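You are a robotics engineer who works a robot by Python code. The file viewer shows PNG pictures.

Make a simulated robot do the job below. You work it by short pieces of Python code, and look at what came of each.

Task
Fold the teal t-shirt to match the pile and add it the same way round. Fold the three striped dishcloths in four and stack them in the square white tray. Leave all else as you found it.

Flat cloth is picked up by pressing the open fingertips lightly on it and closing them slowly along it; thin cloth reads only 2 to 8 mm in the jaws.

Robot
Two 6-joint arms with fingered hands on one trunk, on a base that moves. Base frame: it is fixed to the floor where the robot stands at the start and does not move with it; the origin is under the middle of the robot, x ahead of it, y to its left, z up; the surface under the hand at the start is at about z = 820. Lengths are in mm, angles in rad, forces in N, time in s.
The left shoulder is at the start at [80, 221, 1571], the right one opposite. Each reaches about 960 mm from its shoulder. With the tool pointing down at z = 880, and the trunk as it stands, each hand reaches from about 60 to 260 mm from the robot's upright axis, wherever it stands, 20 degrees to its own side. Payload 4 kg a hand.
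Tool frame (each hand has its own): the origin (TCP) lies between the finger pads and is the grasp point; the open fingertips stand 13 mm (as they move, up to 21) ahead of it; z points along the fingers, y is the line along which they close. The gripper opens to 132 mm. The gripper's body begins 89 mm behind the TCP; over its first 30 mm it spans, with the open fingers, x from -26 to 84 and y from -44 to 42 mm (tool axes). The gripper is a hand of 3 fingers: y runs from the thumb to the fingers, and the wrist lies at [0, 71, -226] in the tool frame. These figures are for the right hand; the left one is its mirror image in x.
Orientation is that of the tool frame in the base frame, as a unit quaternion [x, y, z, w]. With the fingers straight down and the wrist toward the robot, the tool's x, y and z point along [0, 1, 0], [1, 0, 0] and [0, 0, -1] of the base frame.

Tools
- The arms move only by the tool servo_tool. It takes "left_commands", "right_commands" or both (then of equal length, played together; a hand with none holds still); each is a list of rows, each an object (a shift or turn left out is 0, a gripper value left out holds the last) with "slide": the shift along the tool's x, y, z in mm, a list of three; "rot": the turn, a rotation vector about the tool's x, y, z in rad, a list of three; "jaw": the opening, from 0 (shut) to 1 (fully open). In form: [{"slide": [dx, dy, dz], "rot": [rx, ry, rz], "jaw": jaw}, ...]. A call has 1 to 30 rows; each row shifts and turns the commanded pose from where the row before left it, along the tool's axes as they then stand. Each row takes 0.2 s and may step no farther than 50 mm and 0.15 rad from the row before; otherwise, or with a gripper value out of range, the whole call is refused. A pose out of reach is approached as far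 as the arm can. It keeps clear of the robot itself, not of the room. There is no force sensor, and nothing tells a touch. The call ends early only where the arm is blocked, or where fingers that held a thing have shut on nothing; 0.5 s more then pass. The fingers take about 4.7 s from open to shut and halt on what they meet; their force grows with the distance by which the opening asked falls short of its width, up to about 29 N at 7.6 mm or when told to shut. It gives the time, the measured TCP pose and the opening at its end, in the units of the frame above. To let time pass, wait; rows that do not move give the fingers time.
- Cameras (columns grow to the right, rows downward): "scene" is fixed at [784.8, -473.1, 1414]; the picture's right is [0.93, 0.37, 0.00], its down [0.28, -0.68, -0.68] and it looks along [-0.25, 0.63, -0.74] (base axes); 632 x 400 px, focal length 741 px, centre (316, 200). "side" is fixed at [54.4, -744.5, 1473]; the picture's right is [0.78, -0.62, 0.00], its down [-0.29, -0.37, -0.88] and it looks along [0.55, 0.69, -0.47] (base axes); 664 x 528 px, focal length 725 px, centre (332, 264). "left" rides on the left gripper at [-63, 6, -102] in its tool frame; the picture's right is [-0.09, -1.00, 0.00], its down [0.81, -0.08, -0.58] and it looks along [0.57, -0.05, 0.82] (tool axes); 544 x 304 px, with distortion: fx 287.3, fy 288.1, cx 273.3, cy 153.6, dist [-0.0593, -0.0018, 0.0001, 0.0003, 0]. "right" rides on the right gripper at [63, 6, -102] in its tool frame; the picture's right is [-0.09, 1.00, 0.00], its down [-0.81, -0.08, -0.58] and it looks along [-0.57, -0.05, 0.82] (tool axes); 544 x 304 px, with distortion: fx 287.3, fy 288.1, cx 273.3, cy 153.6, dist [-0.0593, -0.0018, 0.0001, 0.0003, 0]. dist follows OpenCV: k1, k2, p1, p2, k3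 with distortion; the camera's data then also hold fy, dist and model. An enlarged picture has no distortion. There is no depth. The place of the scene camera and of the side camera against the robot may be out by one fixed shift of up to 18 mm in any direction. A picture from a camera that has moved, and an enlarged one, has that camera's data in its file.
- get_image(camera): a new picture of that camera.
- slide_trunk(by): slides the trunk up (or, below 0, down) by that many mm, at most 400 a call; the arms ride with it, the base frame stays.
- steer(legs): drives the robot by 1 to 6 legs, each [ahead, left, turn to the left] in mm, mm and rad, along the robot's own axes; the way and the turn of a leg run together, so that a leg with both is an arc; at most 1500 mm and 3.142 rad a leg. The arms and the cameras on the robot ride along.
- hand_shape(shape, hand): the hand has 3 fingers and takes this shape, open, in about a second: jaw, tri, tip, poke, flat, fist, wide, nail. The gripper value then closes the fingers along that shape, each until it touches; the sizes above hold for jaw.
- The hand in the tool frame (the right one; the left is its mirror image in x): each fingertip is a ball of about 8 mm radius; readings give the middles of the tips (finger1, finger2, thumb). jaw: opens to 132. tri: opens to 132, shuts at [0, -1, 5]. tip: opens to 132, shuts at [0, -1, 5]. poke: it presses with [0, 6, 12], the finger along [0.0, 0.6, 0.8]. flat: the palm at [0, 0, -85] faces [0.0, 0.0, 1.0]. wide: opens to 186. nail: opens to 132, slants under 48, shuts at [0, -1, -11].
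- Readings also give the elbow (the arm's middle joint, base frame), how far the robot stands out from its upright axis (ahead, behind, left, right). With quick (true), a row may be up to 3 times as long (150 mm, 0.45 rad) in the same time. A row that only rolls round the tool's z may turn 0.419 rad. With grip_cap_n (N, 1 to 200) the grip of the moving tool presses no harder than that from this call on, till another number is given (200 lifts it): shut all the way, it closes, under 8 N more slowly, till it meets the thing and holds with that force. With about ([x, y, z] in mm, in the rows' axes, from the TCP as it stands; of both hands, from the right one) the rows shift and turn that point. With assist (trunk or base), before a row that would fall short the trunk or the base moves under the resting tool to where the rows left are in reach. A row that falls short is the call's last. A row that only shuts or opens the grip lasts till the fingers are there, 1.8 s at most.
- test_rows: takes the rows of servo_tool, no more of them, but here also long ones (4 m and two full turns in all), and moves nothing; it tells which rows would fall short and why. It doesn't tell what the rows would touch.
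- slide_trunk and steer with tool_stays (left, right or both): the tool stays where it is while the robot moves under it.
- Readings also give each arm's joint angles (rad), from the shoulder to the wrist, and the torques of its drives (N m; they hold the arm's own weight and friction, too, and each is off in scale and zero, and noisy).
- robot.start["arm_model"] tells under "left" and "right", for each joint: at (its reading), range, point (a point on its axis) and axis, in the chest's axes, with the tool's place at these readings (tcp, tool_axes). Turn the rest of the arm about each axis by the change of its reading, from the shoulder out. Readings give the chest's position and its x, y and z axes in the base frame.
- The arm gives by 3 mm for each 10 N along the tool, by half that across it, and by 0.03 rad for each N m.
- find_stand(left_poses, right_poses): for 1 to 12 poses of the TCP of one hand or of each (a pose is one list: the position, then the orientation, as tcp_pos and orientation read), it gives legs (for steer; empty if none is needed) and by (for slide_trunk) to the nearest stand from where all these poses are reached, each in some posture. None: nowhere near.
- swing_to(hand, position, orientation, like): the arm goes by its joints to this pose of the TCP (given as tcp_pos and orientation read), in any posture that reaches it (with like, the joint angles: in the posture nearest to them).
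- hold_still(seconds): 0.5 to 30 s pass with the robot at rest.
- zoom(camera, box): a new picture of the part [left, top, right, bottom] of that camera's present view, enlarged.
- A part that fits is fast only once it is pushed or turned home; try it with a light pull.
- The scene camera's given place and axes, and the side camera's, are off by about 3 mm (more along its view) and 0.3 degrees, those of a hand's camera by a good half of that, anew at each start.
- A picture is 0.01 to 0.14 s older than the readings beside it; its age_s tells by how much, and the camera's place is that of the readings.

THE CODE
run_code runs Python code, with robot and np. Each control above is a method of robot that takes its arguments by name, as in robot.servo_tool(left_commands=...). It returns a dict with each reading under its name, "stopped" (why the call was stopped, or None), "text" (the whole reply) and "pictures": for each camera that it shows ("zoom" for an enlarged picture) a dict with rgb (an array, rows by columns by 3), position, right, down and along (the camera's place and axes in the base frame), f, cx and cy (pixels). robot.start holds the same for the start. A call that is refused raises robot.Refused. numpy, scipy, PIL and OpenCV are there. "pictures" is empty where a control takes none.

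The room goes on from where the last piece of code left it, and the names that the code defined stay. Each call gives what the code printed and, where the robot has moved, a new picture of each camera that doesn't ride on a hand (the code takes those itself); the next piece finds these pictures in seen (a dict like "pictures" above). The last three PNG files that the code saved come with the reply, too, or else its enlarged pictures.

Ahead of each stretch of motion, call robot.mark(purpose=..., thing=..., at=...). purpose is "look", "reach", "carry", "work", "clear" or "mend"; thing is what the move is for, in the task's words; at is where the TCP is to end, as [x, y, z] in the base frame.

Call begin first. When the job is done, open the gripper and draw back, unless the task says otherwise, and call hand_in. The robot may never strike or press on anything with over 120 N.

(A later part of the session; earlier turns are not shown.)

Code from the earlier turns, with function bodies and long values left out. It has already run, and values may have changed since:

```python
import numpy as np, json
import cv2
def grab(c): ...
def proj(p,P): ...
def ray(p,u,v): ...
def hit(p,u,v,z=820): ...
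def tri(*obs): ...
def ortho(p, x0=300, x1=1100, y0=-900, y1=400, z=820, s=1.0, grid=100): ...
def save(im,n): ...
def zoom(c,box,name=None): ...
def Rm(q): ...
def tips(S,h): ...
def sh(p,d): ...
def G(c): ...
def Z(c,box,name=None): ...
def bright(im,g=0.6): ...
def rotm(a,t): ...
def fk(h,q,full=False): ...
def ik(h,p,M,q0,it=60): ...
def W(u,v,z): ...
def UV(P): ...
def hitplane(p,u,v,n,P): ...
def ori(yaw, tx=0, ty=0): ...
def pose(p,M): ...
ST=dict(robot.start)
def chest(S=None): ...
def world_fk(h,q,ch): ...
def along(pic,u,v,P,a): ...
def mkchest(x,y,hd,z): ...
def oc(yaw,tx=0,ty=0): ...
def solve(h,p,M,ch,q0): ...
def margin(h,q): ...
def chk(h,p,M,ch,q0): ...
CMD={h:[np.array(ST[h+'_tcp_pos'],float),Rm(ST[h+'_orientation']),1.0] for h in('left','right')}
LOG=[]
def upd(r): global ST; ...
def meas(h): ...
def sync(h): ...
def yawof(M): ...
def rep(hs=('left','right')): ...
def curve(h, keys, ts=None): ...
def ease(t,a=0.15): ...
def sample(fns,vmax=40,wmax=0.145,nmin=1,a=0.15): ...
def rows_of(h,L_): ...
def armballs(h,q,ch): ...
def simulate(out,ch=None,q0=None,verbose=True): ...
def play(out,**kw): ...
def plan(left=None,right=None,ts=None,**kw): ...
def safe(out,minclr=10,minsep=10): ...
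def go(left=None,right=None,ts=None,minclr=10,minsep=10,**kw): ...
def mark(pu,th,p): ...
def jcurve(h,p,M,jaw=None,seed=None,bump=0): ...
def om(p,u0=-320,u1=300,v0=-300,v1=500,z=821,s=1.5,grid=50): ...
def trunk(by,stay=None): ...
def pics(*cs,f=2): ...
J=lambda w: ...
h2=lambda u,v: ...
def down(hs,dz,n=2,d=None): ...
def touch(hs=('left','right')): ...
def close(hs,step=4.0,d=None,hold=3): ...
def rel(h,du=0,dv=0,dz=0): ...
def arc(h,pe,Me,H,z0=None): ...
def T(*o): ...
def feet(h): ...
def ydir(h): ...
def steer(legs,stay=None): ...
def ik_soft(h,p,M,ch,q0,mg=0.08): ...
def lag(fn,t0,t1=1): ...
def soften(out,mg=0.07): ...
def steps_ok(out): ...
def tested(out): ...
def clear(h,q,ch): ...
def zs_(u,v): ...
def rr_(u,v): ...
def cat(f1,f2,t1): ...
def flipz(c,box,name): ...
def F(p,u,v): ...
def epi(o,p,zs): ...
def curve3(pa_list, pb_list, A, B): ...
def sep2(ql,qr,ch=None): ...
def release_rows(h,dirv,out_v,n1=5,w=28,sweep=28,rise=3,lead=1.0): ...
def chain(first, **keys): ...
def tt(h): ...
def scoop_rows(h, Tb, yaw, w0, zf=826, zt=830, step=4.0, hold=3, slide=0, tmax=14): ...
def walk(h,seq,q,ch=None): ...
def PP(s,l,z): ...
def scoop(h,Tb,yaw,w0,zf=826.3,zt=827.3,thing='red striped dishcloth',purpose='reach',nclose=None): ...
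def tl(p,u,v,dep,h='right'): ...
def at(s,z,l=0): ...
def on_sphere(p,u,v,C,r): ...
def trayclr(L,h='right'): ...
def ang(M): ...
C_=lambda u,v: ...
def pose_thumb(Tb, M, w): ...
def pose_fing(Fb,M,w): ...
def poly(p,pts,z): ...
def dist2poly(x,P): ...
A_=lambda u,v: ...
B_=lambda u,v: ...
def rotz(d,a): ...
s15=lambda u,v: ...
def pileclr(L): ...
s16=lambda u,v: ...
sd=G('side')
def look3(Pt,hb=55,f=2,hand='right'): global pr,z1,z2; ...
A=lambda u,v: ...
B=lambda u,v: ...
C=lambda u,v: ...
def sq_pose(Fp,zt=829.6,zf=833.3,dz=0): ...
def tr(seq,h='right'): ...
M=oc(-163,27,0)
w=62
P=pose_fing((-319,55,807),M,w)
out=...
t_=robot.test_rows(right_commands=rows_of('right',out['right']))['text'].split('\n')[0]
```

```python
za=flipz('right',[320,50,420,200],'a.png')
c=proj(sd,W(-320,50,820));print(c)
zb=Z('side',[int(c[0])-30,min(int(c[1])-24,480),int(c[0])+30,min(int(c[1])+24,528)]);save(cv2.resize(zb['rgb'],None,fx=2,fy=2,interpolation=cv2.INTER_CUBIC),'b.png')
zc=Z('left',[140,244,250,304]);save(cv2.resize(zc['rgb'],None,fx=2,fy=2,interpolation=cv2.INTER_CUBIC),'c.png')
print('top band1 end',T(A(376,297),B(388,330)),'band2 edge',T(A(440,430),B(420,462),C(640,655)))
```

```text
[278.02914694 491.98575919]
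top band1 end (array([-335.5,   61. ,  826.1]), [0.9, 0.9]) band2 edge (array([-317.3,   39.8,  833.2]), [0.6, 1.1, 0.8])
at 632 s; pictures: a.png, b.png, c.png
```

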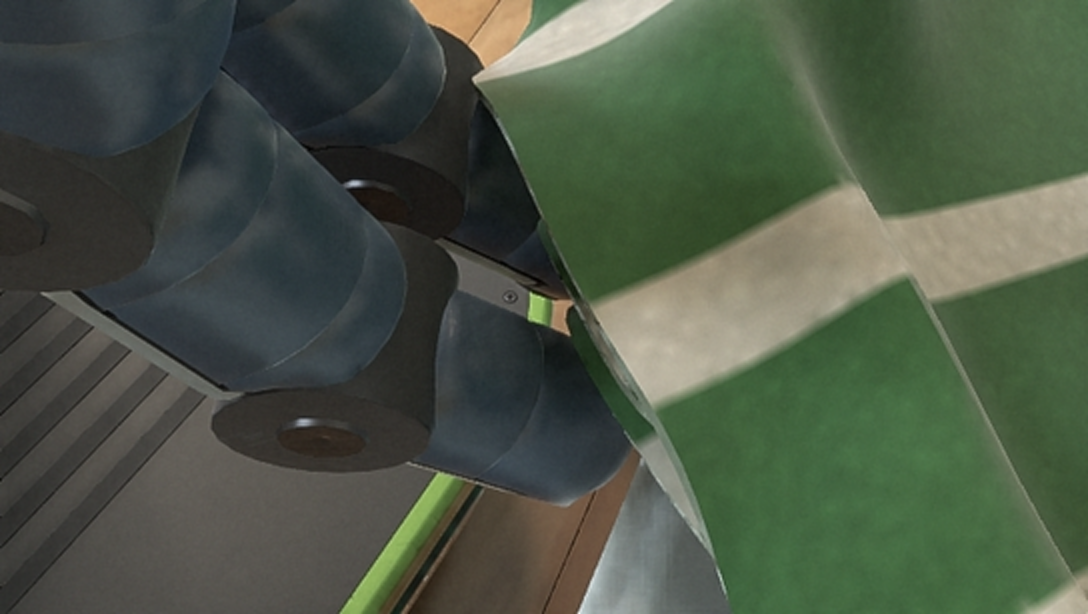

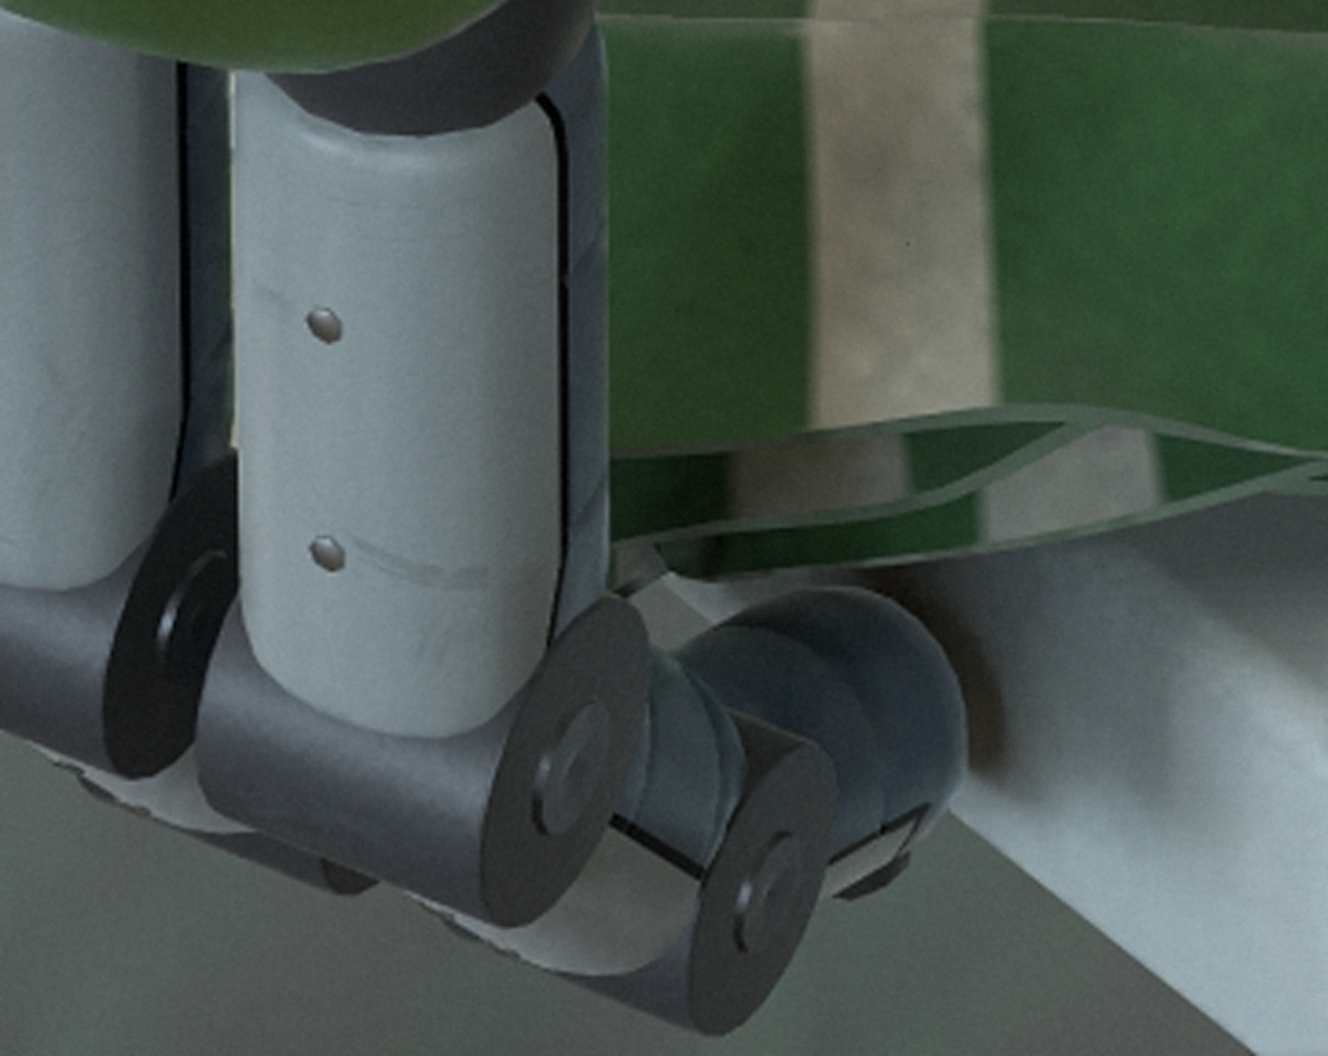

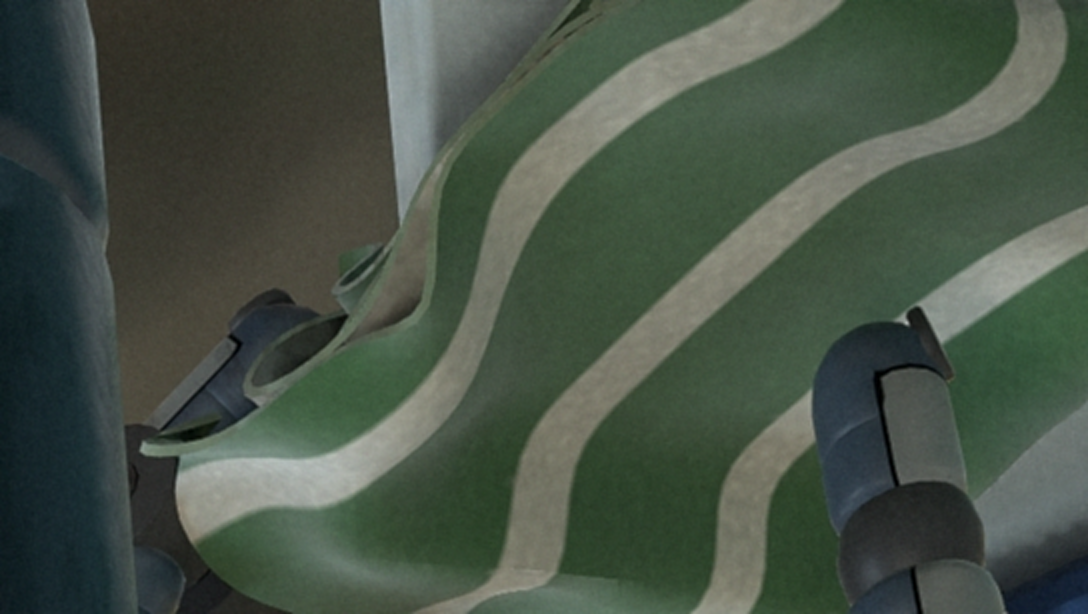

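```python
M=oc(-164,26,0)
P=pose_fing((-372,44,826),oc(-165,24,0),w)
mark('mend','green striped dishcloth',P)
out=plan(right=[(pose_fing((-326,54,813),M,w),M,J(w)),(pose_fing((-345,51,821),M,w),M,J(w)),(P,oc(-165,24,0),J(w))],vmax=9)
t_=robot.test_rows(right_commands=rows_of('right',out['right']))['text'].split('\n')[0];print(t_)
if 'every row' in t_: play(out)
rep(('right',));look3(W(-315,55,825),hb=45)
zc=Z('left',[130,244,240,304]);save(cv2.resize(zc['rgb'],None,fx=2,fy=2,interpolation=cv2.INTER_CUBIC),'b.png')
```

```text
every row is in reach
right uvz [-340.2   52.2  846.6] err [-0.6 -0.5  0.2] ang 0.002 w 61.5 tipz [826.4 826.7 859.7] q [-0.049, -0.819, 0.0, 1.871, 1.712, -0.302, 1.272] clr (62, 'cam/top')
t 634.2 chest [119.3, -29.5, 1509.8]
at 634 s; pictures: scene, side, a.png, c.png, b.png
```

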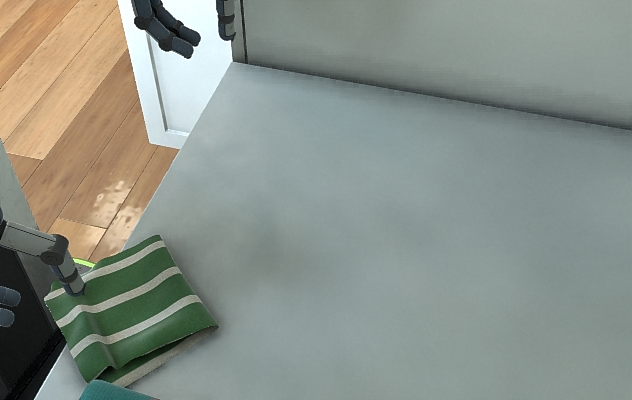

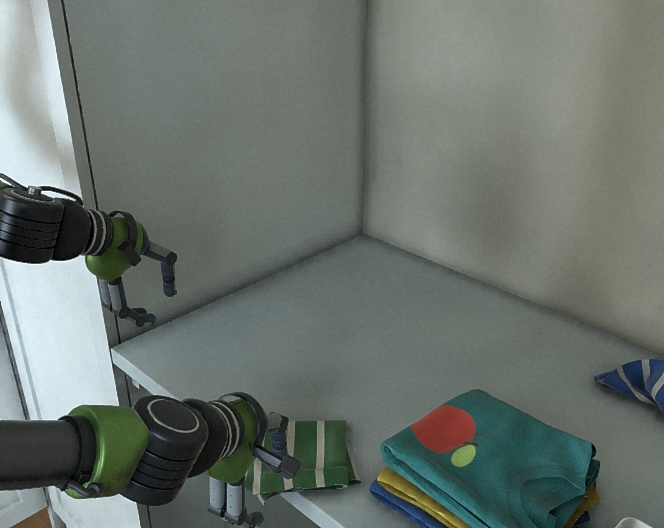

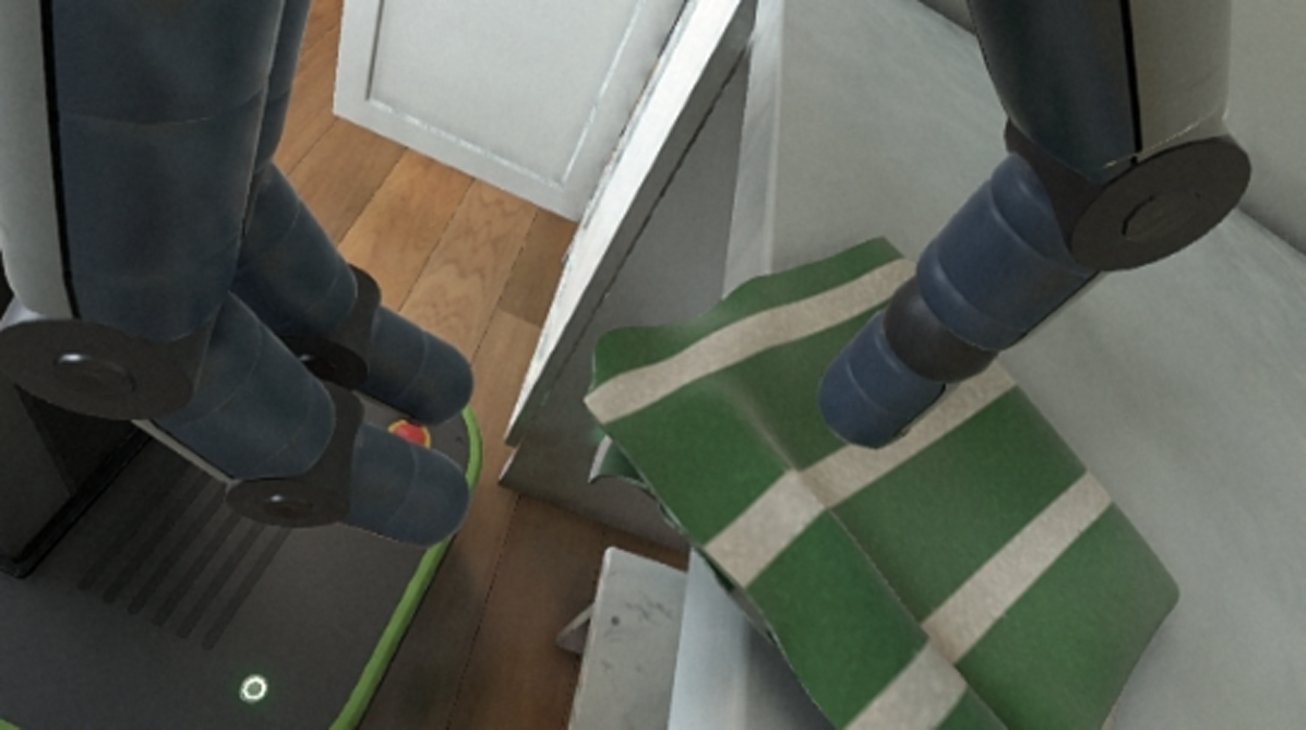

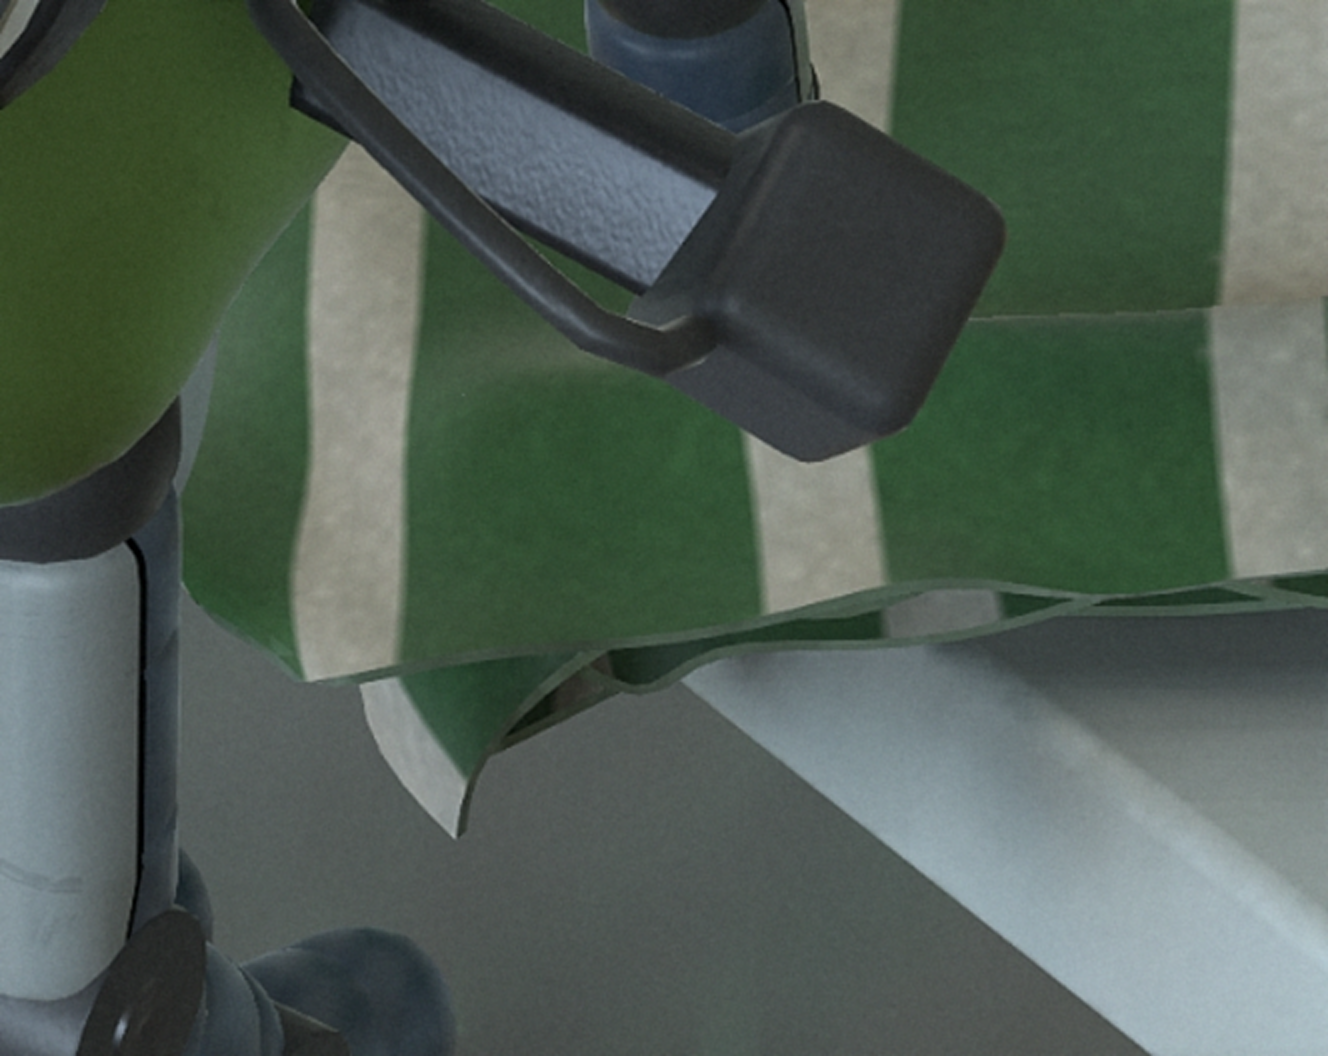

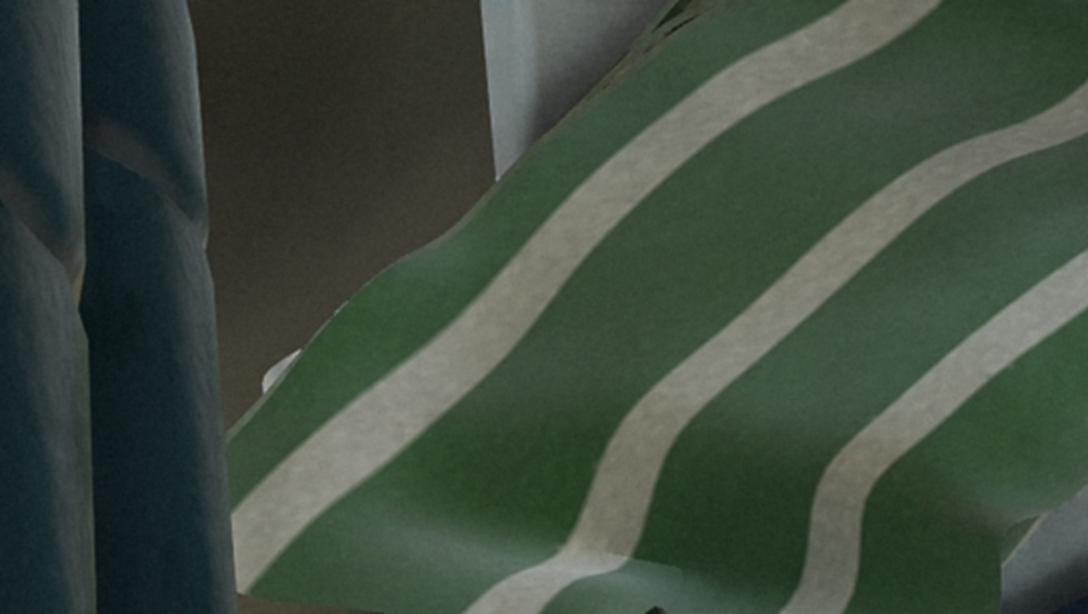

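```python
print('l2 tip',T(A(589,480),C(458,835)),'top band1',T(A(586,400),C(303,680)))
c0,C0=chest();q=np.array(ST['right_joint angles'])
Mn=CMD['right'][1];Pn=CMD['right'][0]
for back,right in[(120,0),(180,0),(120,80),(180,80),(60,140)]:
  for yaw in(-160,):
    print('back',back,'right',right,'yaw',yaw)
    ch=(c0+np.array([-back,-right,0]),C0)
    M=oc(yaw,55,0)
    seq=[(Pn,Mn),(W(-352,45,835),oc(yaw,40,0)),(pose_fing((-360,42,790),M,56),M),(pose_fing((-316,54,790),M,56),M),(pose_fing((-316,54,820),M,10),M),(W(-290,65,900),oc(-150,30,0)),(W(-250,60,1000),oc(-145,10,0)),(W(-195,-372,1025),oc(-135,0,10)),(W(-190,-361,930),oc(-108,0,0)),(W(-228,-406,862),oc(-133,-16,0))]
    qq=q.copy();o=[]
    for p_,M_ in seq: qq,e=solve('right',p_,M_,ch,qq);o.append((qq[[0,1,3,4,5,6]].round(1).tolist(),round(e)))
    for x in o: print('   ',x)
```

```text
l2 tip (array([-336.5,   58.6,  804.5]), [0.2, 0.2]) top band1 (array([-345.7,   65.7,  823.3]), [0.2, 0.2])
back 120 right 0 yaw -160
    ([-0.0, -0.5, 1.8, 1.1, -0.4, 1.9], 0)
    ([0.3, -0.5, 1.6, 1.8, -0.8, 1.0], 0)
    ([0.5, -0.4, 1.3, 2.1, -1.2, 0.7], 0)
    ([0.2, -0.4, 1.2, 2.3, -1.0, 0.6], 0)
    ([0.3, -0.4, 1.3, 2.2, -1.0, 0.7], 0)
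    ([0.1, -0.4, 1.8, 1.2, -0.8, 1.7], 0)
    ([-0.0, -0.2, 2.1, 0.6, -1.2, 2.4], 0)
    ([0.7, 0.5, 1.3, 0.7, -1.7, 1.6], 0)
    ([0.7, 1.0, 0.2, 0.6, -1.5, 0.9], 2)
    ([0.7, 0.9, 0.1, 0.5, -1.1, 1.3], 12)
back 180 right 0 yaw -160
    ([-0.0, -0.4, 1.7, 1.0, -0.4, 2.0], 0)
    ([0.2, -0.4, 1.5, 1.9, -0.7, 1.1], 0)
    ([0.3, -0.3, 1.2, 2.2, -1.1, 0.7], 0)
    ([0.2, -0.2, 1.1, 2.3, -1.0, 0.6], 0)
    ([0.2, -0.3, 1.2, 2.3, -1.0, 0.7], 0)
    ([0.1, -0.3, 1.7, 1.2, -0.8, 1.8], 0)
    ([-0.0, -0.0, 1.9, 0.6, -1.2, 2.4], 0)
    ([0.7, 0.7, 1.0, 0.7, -1.5, 1.5], 0)
    ([0.6, 1.1, 0.0, 0.6, -1.4, 0.9], 44)
    ([0.6, 1.0, 0.0, 0.5, -1.0, 1.3], 51)
back 120 right 80 yaw -160
    ([-0.5, -0.5, 1.8, 2.6, 0.2, 0.6], 0)
    ([-0.4, -0.5, 1.6, 2.8, -0.4, 0.3], 0)
    ([-0.3, -0.4, 1.3, 2.9, -0.8, 0.1], 20)
    ([-0.3, -0.3, 1.2, 2.9, -0.8, 0.1], 24)
    ([-0.3, -0.4, 1.3, 2.9, -0.8, 0.2], 19)
    ([-0.3, -0.4, 1.8, 1.1, -0.4, 2.0], 0)
    ([-0.3, -0.1, 2.0, 0.4, -1.1, 2.7], 0)
    ([0.6, 0.4, 1.5, 0.7, -1.6, 1.7], 0)
    ([0.6, 0.6, 0.9, 0.6, -1.7, 1.2], 0)
    ([0.6, 0.6, 0.8, 0.4, -1.3, 1.5], 0)
back 180 right 80 yaw -160
    ([-0.4, -0.3, 1.7, 2.9, 0.2, -0.0], 69)
    ([-0.2, -0.4, 1.5, 2.4, -0.4, 0.6], 0)
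    ([-0.2, -0.3, 1.2, 2.8, -0.8, 0.3], 0)
    ([-0.2, -0.2, 1.1, 2.8, -0.8, 0.2], 0)
    ([-0.2, -0.3, 1.2, 2.8, -0.8, 0.3], 0)
    ([-0.2, -0.3, 1.7, 1.0, -0.5, 2.0], 0)
    ([-0.2, 0.0, 1.9, 0.4, -1.1, 2.6], 0)
    ([0.6, 0.5, 1.3, 0.7, -1.5, 1.7], 0)
    ([0.5, 1.0, 0.1, 0.7, -1.4, 1.0], 5)
    ([0.5, 0.7, 0.5, 0.4, -1.2, 1.5], 13)
back 60 right 140 yaw -160
    ([-1.0, -0.5, 1.8, 1.9, 0.6, 1.4], 0)
    ([-1.1, -0.5, 1.6, 1.2, 0.7, 2.2], 0)
    ([-1.2, -0.4, 1.3, 0.9, 1.1, 2.5], 0)
    ([-1.0, -0.4, 1.2, 0.6, 0.9, 2.7], 0)
    ([-1.0, -0.4, 1.3, 0.7, 0.9, 2.6], 0)
    ([-0.6, -0.5, 1.9, 0.0, -0.2, 3.0], 28)
    ([-0.5, -0.2, 2.1, 0.2, -1.0, 2.9], 0)
    ([0.6, 0.2, 1.8, 0.7, -1.7, 1.8], 0)
    ([0.6, 0.3, 1.3, 0.7, -1.9, 1.3], 0)
    ([0.5, 0.3, 1.2, 0.4, -1.5, 1.6], 0)
at 634 s; pictures: none, as the robot has not moved
```

```python
for z in (0,40,80): print(z,UV(hit(*A(335,115),z)),UV(hit(*A(575,220),z)),UV(hit(*A(508,443),z)))
print('left elbow',UV(ST['left_elbow']))
for back,right in[(170,-20),(170,0),(150,0)]:
  for yaw in(-170,-166):
    print('back',back,'right',right,'yaw',yaw)
    ch=(c0+np.array([-back,-right,0]),C0)
    M=oc(yaw,54,0)
    seq=[(Pn+np.array([-back,-right,0]),Mn),(W(-440,55,835),oc(yaw+6,40,0)),(pose_fing((-370,48,783),M,64),M),(pose_fing((-314,56,783),M,64),M),(pose_fing((-314,56,825),M,10),M),(W(-295,65,900),oc(-155,30,0)),(W(-270,60,1000),oc(-145,10,0))]
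    qq=q.copy();o=[]
    for p_,M_ in seq: qq,e=solve('right',p_,M_,ch,qq);o.append((qq[[0,1,3,4,5,6]].round(1).tolist(),round(e)))
    print('   ',o)
```

```text
0 [-805.  1105.1    0. ] [-297.1 1109.1    0. ] [-280.6  551.9    0. ]
40 [-786.4 1057.1   40. ] [-300.2 1060.9   40. ] [-284.3  527.5   40. ]
80 [-767.8 1009.1   80. ] [-303.2 1012.7   80. ] [-288.1  503.    80. ]
left elbow [-535.9  665.8 1207. ]
back 170 right -20 yaw -170
    [([-0.1, -0.8, 1.9, 1.7, -0.3, 1.3], 0), ([0.6, -0.6, 1.6, 1.7, -1.0, 1.0], 0), ([0.2, -0.4, 1.2, 2.5, -0.9, 0.5], 0), ([0.1, -0.3, 1.2, 2.6, -0.8, 0.4], 0), ([0.1, -0.3, 1.3, 2.6, -0.8, 0.5], 0), ([0.1, -0.3, 1.8, 1.2, -0.7, 1.8], 0), ([0.1, -0.1, 2.0, 0.6, -1.3, 2.4], 0)]
back 170 right -20 yaw -166
    [([-0.1, -0.8, 1.9, 1.7, -0.3, 1.3], 0), ([0.7, -0.6, 1.6, 1.6, -1.1, 1.0], 0), ([0.3, -0.4, 1.2, 2.3, -1.0, 0.6], 0), ([0.1, -0.3, 1.1, 2.5, -0.9, 0.5], 0), ([0.2, -0.3, 1.3, 2.4, -0.9, 0.6], 0), ([0.1, -0.3, 1.8, 1.2, -0.7, 1.8], 0), ([0.1, -0.1, 2.0, 0.6, -1.3, 2.4], 0)]
back 170 right 0 yaw -170
    [([-0.1, -0.8, 1.9, 1.7, -0.3, 1.3], 0), ([0.4, -0.6, 1.6, 1.9, -0.8, 0.9], 0), ([0.1, -0.4, 1.2, 2.7, -0.9, 0.4], 0), ([-0.0, -0.3, 1.2, 2.8, -0.8, 0.3], 0), ([-0.0, -0.3, 1.3, 2.7, -0.7, 0.3], 0), ([0.1, -0.3, 1.8, 1.2, -0.6, 1.8], 0), ([-0.0, -0.1, 2.0, 0.6, -1.2, 2.4], 0)]
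back 170 right 0 yaw -166
    [([-0.1, -0.8, 1.9, 1.7, -0.3, 1.3], 0), ([0.5, -0.6, 1.6, 1.8, -1.0, 1.0], 0), ([0.2, -0.4, 1.2, 2.5, -0.9, 0.5], 0), ([0.0, -0.3, 1.1, 2.6, -0.8, 0.4], 0), ([0.1, -0.3, 1.3, 2.5, -0.8, 0.5], 0), ([0.1, -0.3, 1.8, 1.2, -0.6, 1.8], 0), ([-0.0, -0.1, 2.0, 0.6, -1.2, 2.4], 0)]
back 150 right 0 yaw -170
    [([-0.1, -0.8, 1.9, 1.7, -0.3, 1.3], 0), ([0.5, -0.7, 1.6, 1.8, -1.0, 0.9], 0), ([0.1, -0.4, 1.3, 2.7, -0.9, 0.4], 0), ([-0.0, -0.3, 1.2, 2.8, -0.8, 0.3], 0), ([-0.0, -0.4, 1.3, 2.7, -0.8, 0.3], 0), ([0.1, -0.4, 1.8, 1.2, -0.6, 1.8], 0), ([-0.0, -0.1, 2.1, 0.6, -1.2, 2.4], 0)]
back 150 right 0 yaw -166
    [([-0.1, -0.8, 1.9, 1.7, -0.3, 1.3], 0), ([0.7, -0.6, 1.6, 1.7, -1.1, 1.0], 0), ([0.2, -0.4, 1.2, 2.4, -1.0, 0.5], 0), ([0.0, -0.3, 1.2, 2.6, -0.8, 0.4], 0), ([0.1, -0.4, 1.3, 2.5, -0.8, 0.5], 0), ([0.1, -0.4, 1.8, 1.2, -0.6, 1.8], 0), ([-0.0, -0.1, 2.1, 0.6, -1.2, 2.4], 0)]
at 634 s; pictures: none, as the robot has not moved
```

```python
mark('mend','green striped dishcloth',CMD['right'][0]+np.array([-150,0,0]))
r=upd(robot.steer(legs=[[-150,0,0]]))
print({k:v for k,v in r.items() if 'base' in k or 'chest' in k or k=='stopped'})
for h in CMD: sync(h)
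rep()
pr=G('right');save(cv2.resize(pr['rgb'][::-1,::-1],None,fx=2.4,fy=2.4,interpolation=cv2.INTER_CUBIC),'a.png')
im=pr['rgb'].copy()
for P_ in [W(-336.5,58.6,804.5),W(-345.7,65.7,823.3),W(-169.5,71.7,830),W(-244,-15,823),W(-245,-32.6,828)]:
    c=proj(pr,P_);print((np.array([543,303])-c+.5)*2.4-.5)
```

```text
{'stopped': None, 'chest position': [-28.7, -29.4, 1509.8], 'chest axes': [[1.0, -0.0008, 0.0017], [0.0008, 1.0, -0.0004], [-0.0017, 0.0004, 1.0]]}
left uvz [-421.9  371.9  945.5] err [0. 0. 0.] ang 0.0 w 32.1 tipz [931.2 929.9 952.2] q [-1.145, -0.74, 0.0, 2.162, -1.161, -1.264, -1.548] clr (123, 'thumb/left')
right uvz [-486.8   69.9  846.9] err [0. 0. 0.] ang 0.0 w 61.5 tipz [826.6 827.  860.1] q [-0.047, -0.82, 0.0, 1.871, 1.712, -0.304, 1.274] clr (200, 'cam/top')
t 636.1 chest [-28.7, -29.4, 1509.8]
[1081.03793655  714.28951291]
[1111.90019781  661.79775929]
[1452.29953349  743.79233592]
[nan nan]
[nan nan]
at 636 s; pictures: scene, side, a.png
```

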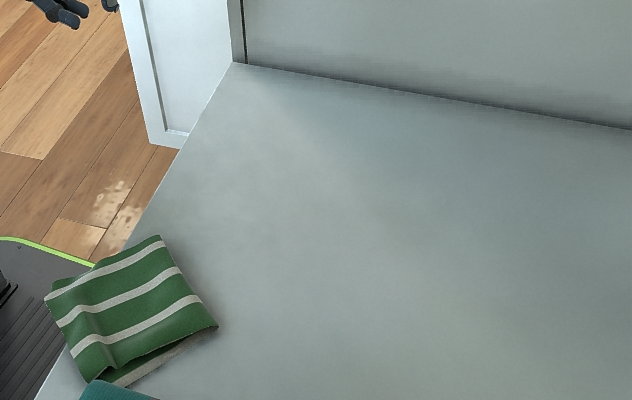

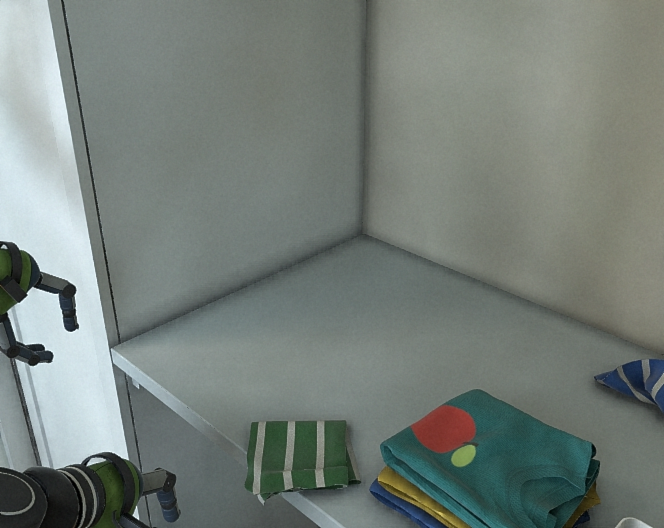

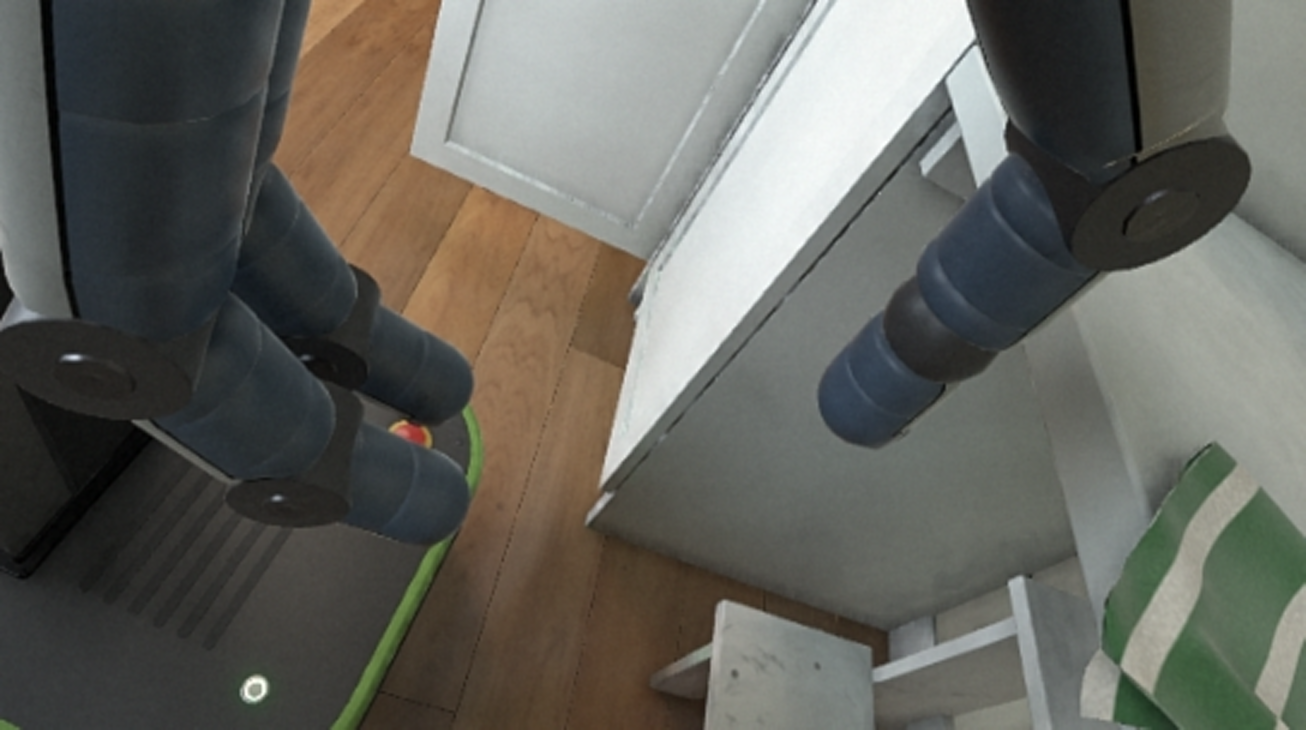

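```python
w=64;M=oc(-167,54,0)
P=pose_fing((-372,46,781),M,w)
mark('reach','green striped dishcloth',pose_fing((-315,56,781),M,w))
out=plan(right=[(W(-420,58,832),oc(-167,33,0),J(w)),(P,M,J(w))],vmax=25)
simulate(out)
t_=robot.test_rows(right_commands=rows_of('right',out['right']))['text'].split('\n')[0];print(t_)
if 'every row' in t_: play(out)
rep(('right',));print(feet('right'));look3(W(-320,55,815),hb=50)
```

```text
rows 8 [ikerr,jmargin,clear,dq] {'right': [0, 0.36, (99, 'cam/top'), 0.15]} sep 234 {'right': [0.19, -0.42, 0.0, 1.24, 2.46, -0.95, 0.48]}
every row is in reach
right uvz [-351.7   49.9  815.7] err [ 1.3 -0.3 -0.6] ang 0.003 w 63.5 tipz [779.9 781.1 846.3] q [0.202, -0.429, 0.0, 1.248, 2.447, -0.962, 0.489] clr (100, 'cam/top')
t 638.4 chest [-25.8, -29.2, 1509.8]
[[-368.2, 34.2, 779.9], [-373.1, 56.8, 781.1], [-325.5, 55.8, 846.3]]
at 638 s; pictures: scene, side, a.png, b.png, c.png
```

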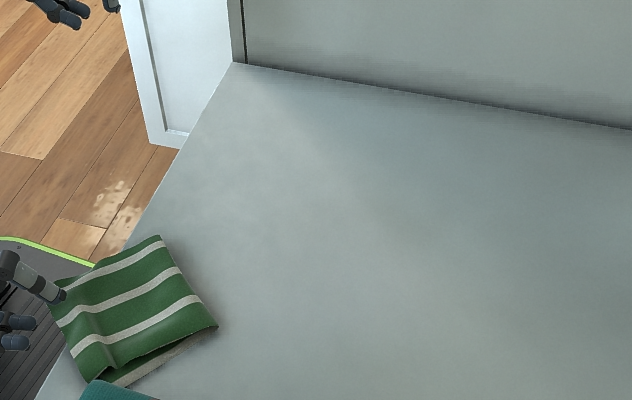

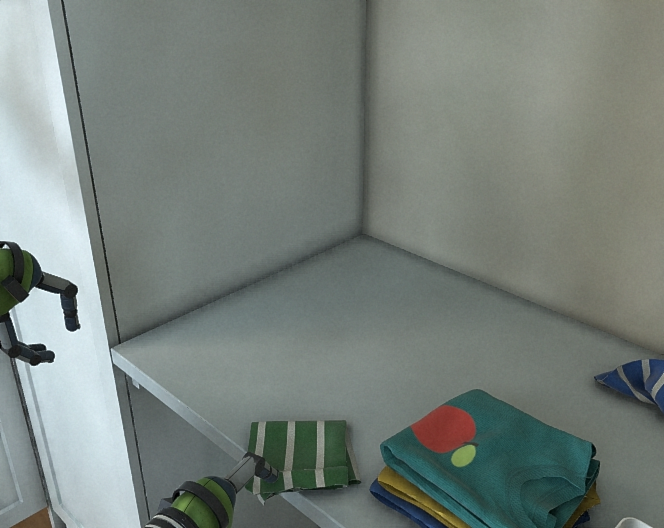

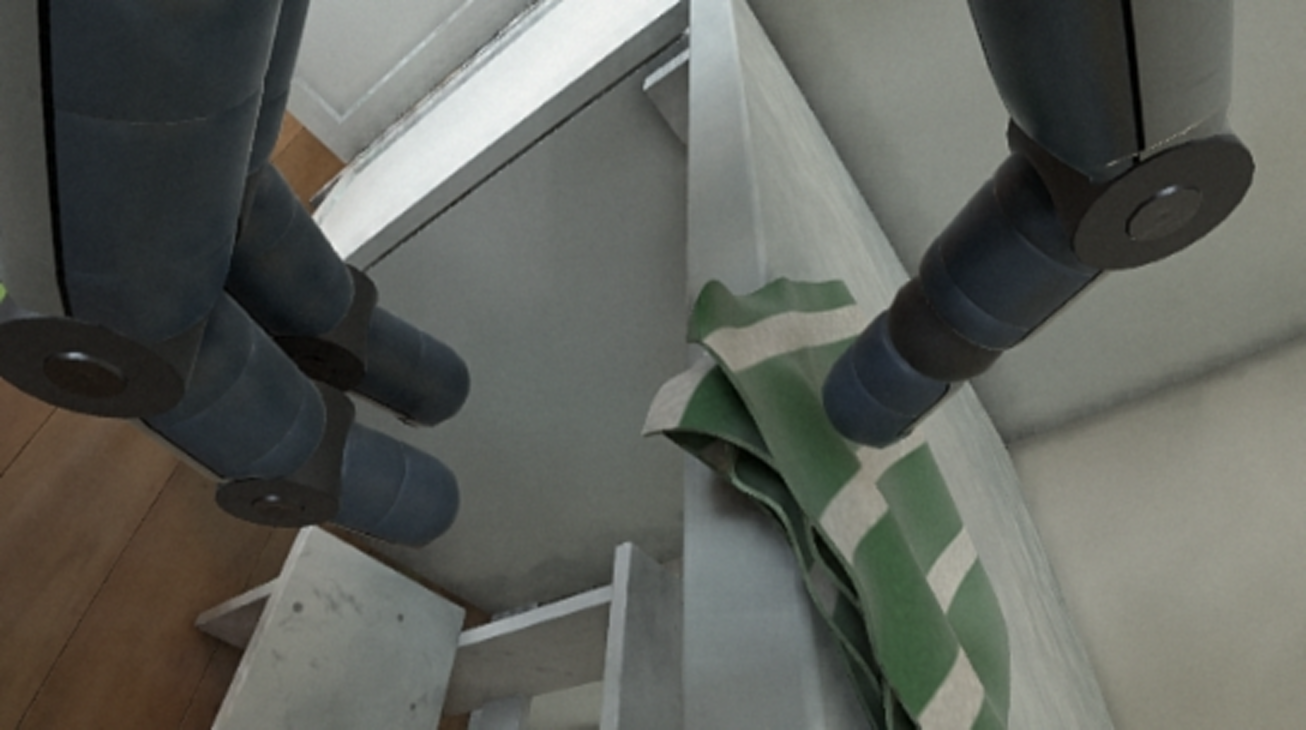

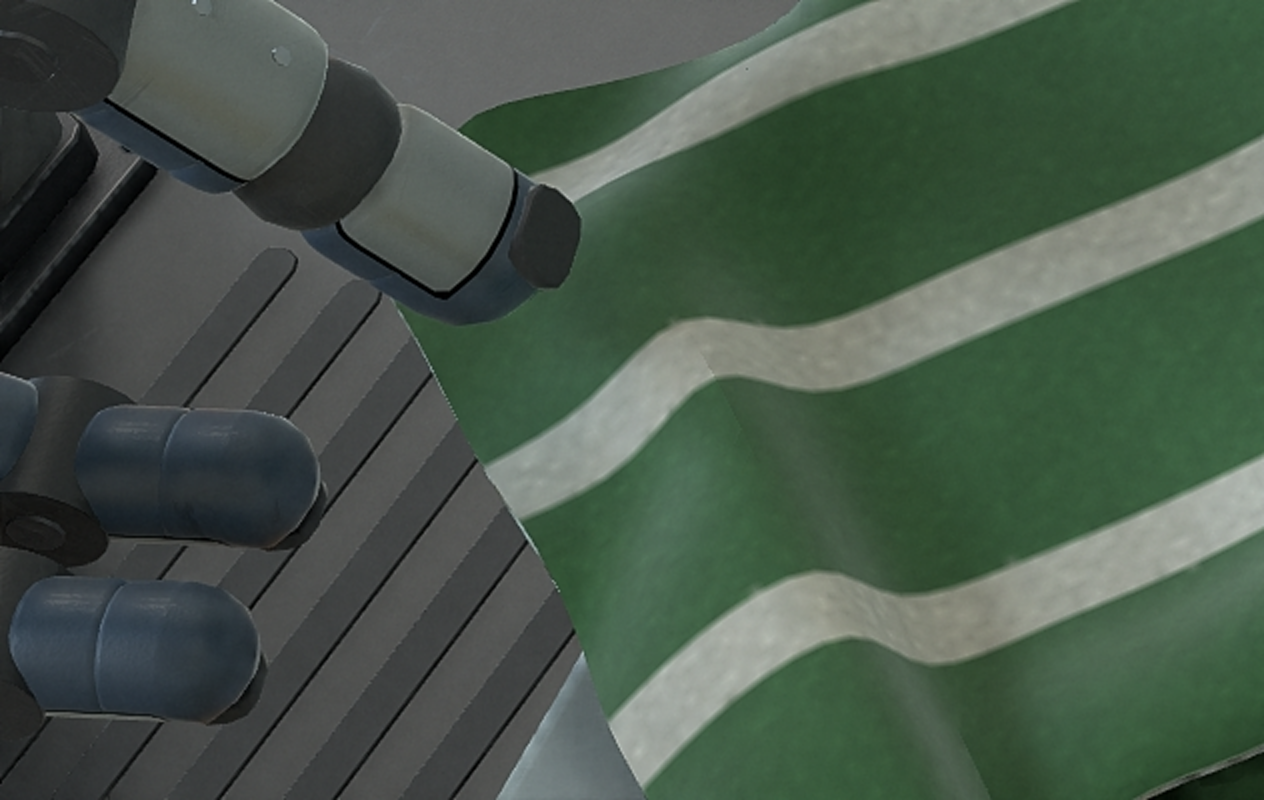

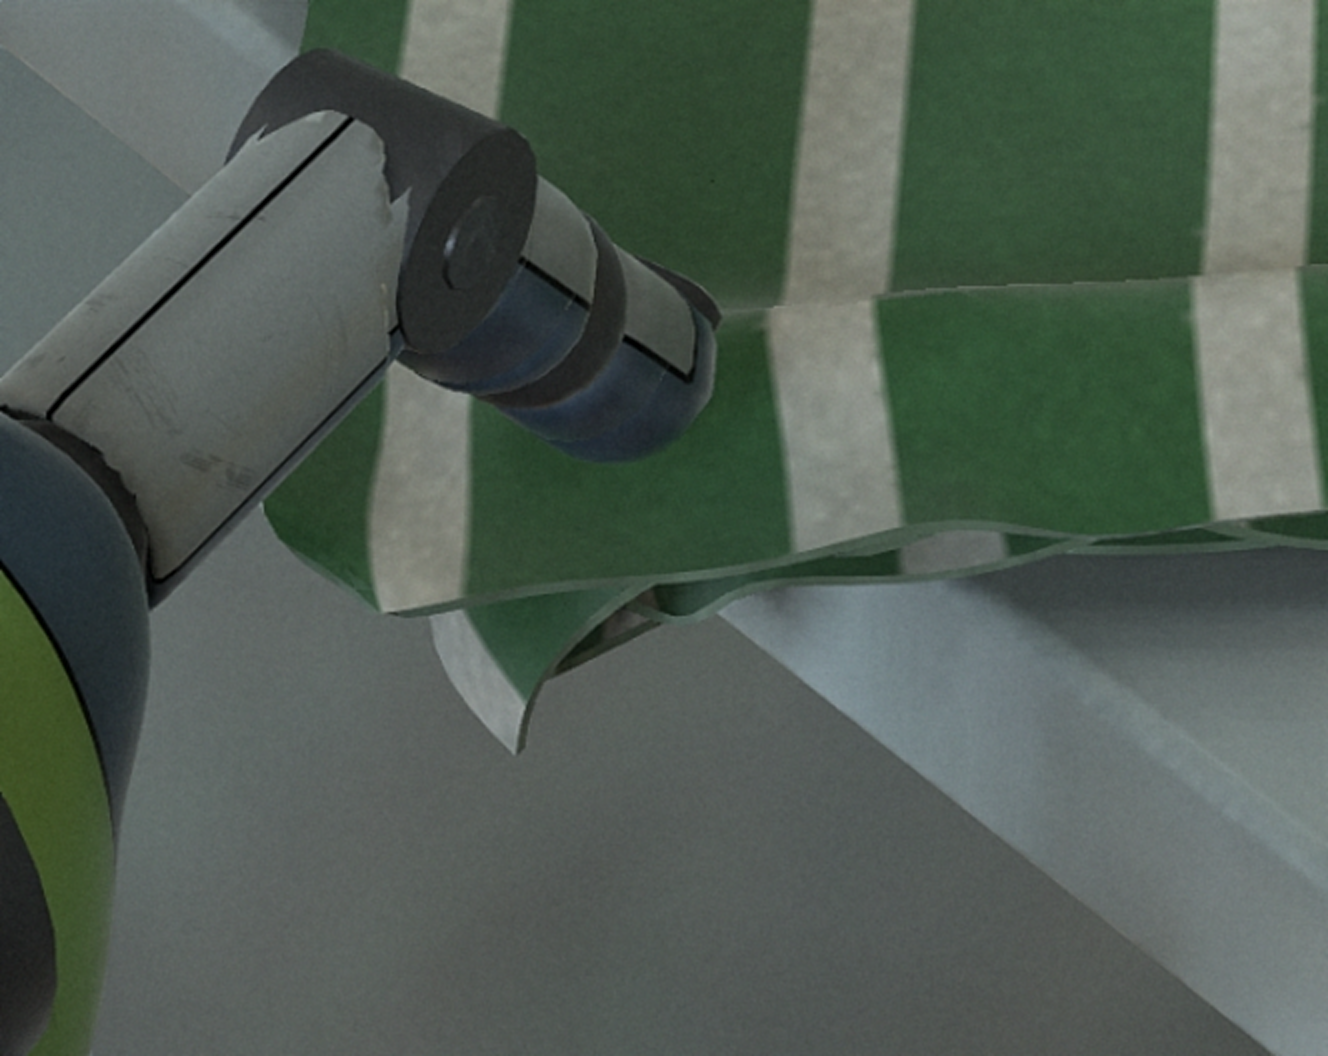

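```python
za=Z('right',[180,60,300,195]);save(cv2.resize(za['rgb'][::-1,::-1],None,fx=2.4,fy=2.4,interpolation=cv2.INTER_CUBIC),'a.png')
print(za['rgb'].shape)
print('l2 tip',T(A(644,434),C(518,753)))
print('l3 kink',T(A(731,482),C(672,620)))
print('l4 end',T(A(664,434),C(548,680)))
print('face top',UV(hit(*A(822,700),820)),UV(hit(*A(762,250),820)))
print('face bottom',[T(A(683,y),C(1000,830)) for y in(500,560,620,680)])
```

```text
(307, 544, 3)
l2 tip (array([-335.2,   59.9,  802.3]), [0.0, 0.0])
l3 kink (array([-321.6,   52.1,  814.5]), [0.7, 0.7])
l4 end (array([-326.9,   65.7,  801.3]), [0.3, 0.3])
face top [-303.    13.6  820. ] [-304.3  146.6  820. ]
face bottom [(array([-312.8,   39.5,  798.1]), [15.4, 15.4]), (array([-301.1,   42. ,  787.2]), [8.9, 8.9]), (array([-300.1,   35. ,  787.1]), [2.6, 2.6]), (array([-306.1,   23.6,  794.2]), [2.7, 2.7])]
at 638 s; pictures: a.png
```

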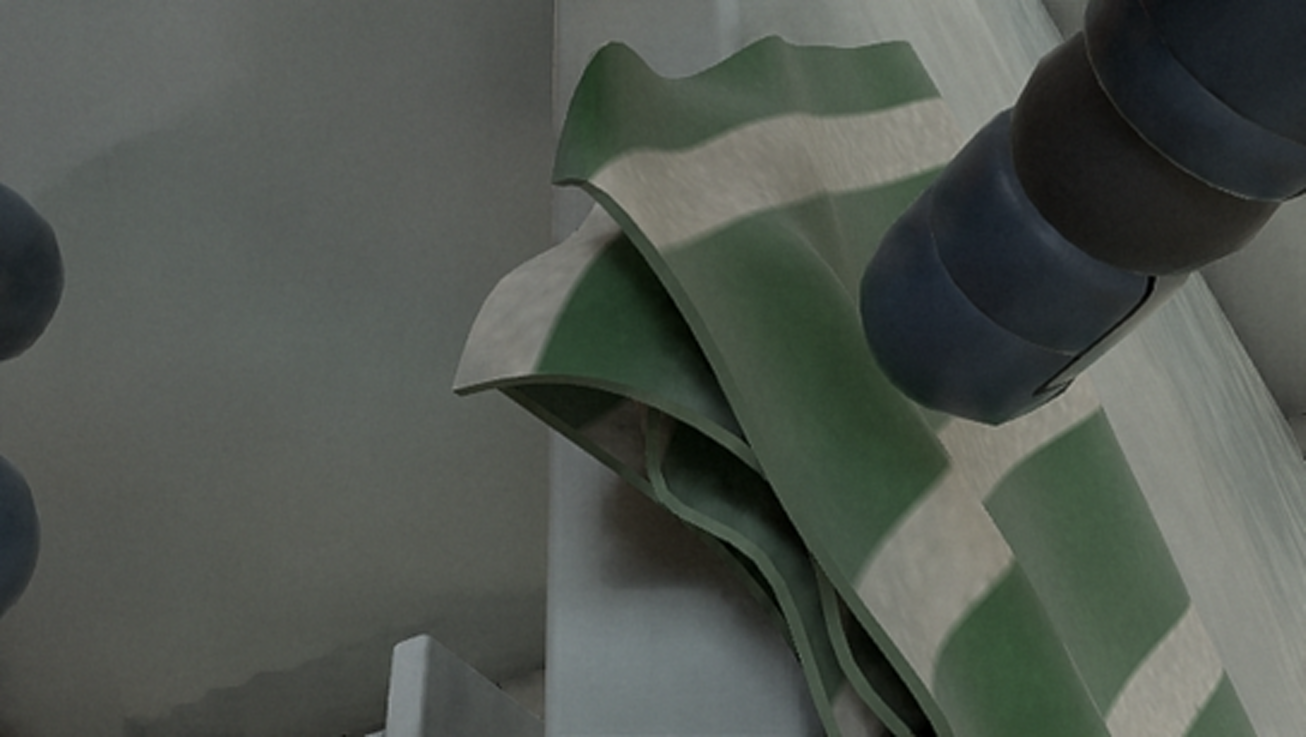

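```python
M=oc(-168,54,0)
mark('reach','green striped dishcloth',pose_fing((-315,63,820),M,20))
out=plan(right=[(pose_fing((-330,59,781),M,64),M,J(64)),(pose_fing((-316.5,63,785),M,62),M,J(62))],vmax=16)
for z_,w_ in[(792,58),(799,52),(806,46),(812,40),(818,34),(823,30)]:
    out['right'].append((pose_fing((-316.5,63,z_),M,w_),M,J(w_)))
print([UV(p+M_@np.array([0,-j*66-9,4.5])).round().tolist() for p,M_,j in out['right']])
t_=robot.test_rows(right_commands=rows_of('right',out['right']))['text'].split('\n')[0];print(t_)
if 'every row' in t_: play(out)
rep(('right',));print(feet('right'));look3(W(-310,60,830),hb=50)
zc=Z('left',[100,150,372,304]);save(cv2.resize(zc['rgb'],None,fx=2,fy=2,interpolation=cv2.INTER_CUBIC),'b.png')
```

```text
[[-318.0, 59.0, 847.0], [-305.0, 63.0, 847.0], [-292.0, 67.0, 847.0], [-279.0, 70.0, 847.0], [-272.0, 73.0, 849.0], [-274.0, 72.0, 853.0], [-277.0, 71.0, 855.0], [-281.0, 71.0, 857.0], [-284.0, 70.0, 858.0], [-288.0, 69.0, 860.0], [-290.0, 69.0, 861.0]]
every row is in reach
right uvz [-305.9   64.7  843.2] err [ 1.4 -0.1 -1.3] ang 0.005 w 30.3 tipz [820.7 823.6 857.4] q [-0.03, -0.407, 0.0, 1.353, 2.686, -0.745, 0.368] clr (56, 'cam/top')
t 641.3 chest [-25.8, -29.5, 1509.8]
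[[-314.1, 50.9, 820.7], [-316.7, 74.0, 823.6], [-291.5, 67.9, 857.4]]
at 641 s; pictures: scene, side, a.png, c.png, b.png
```

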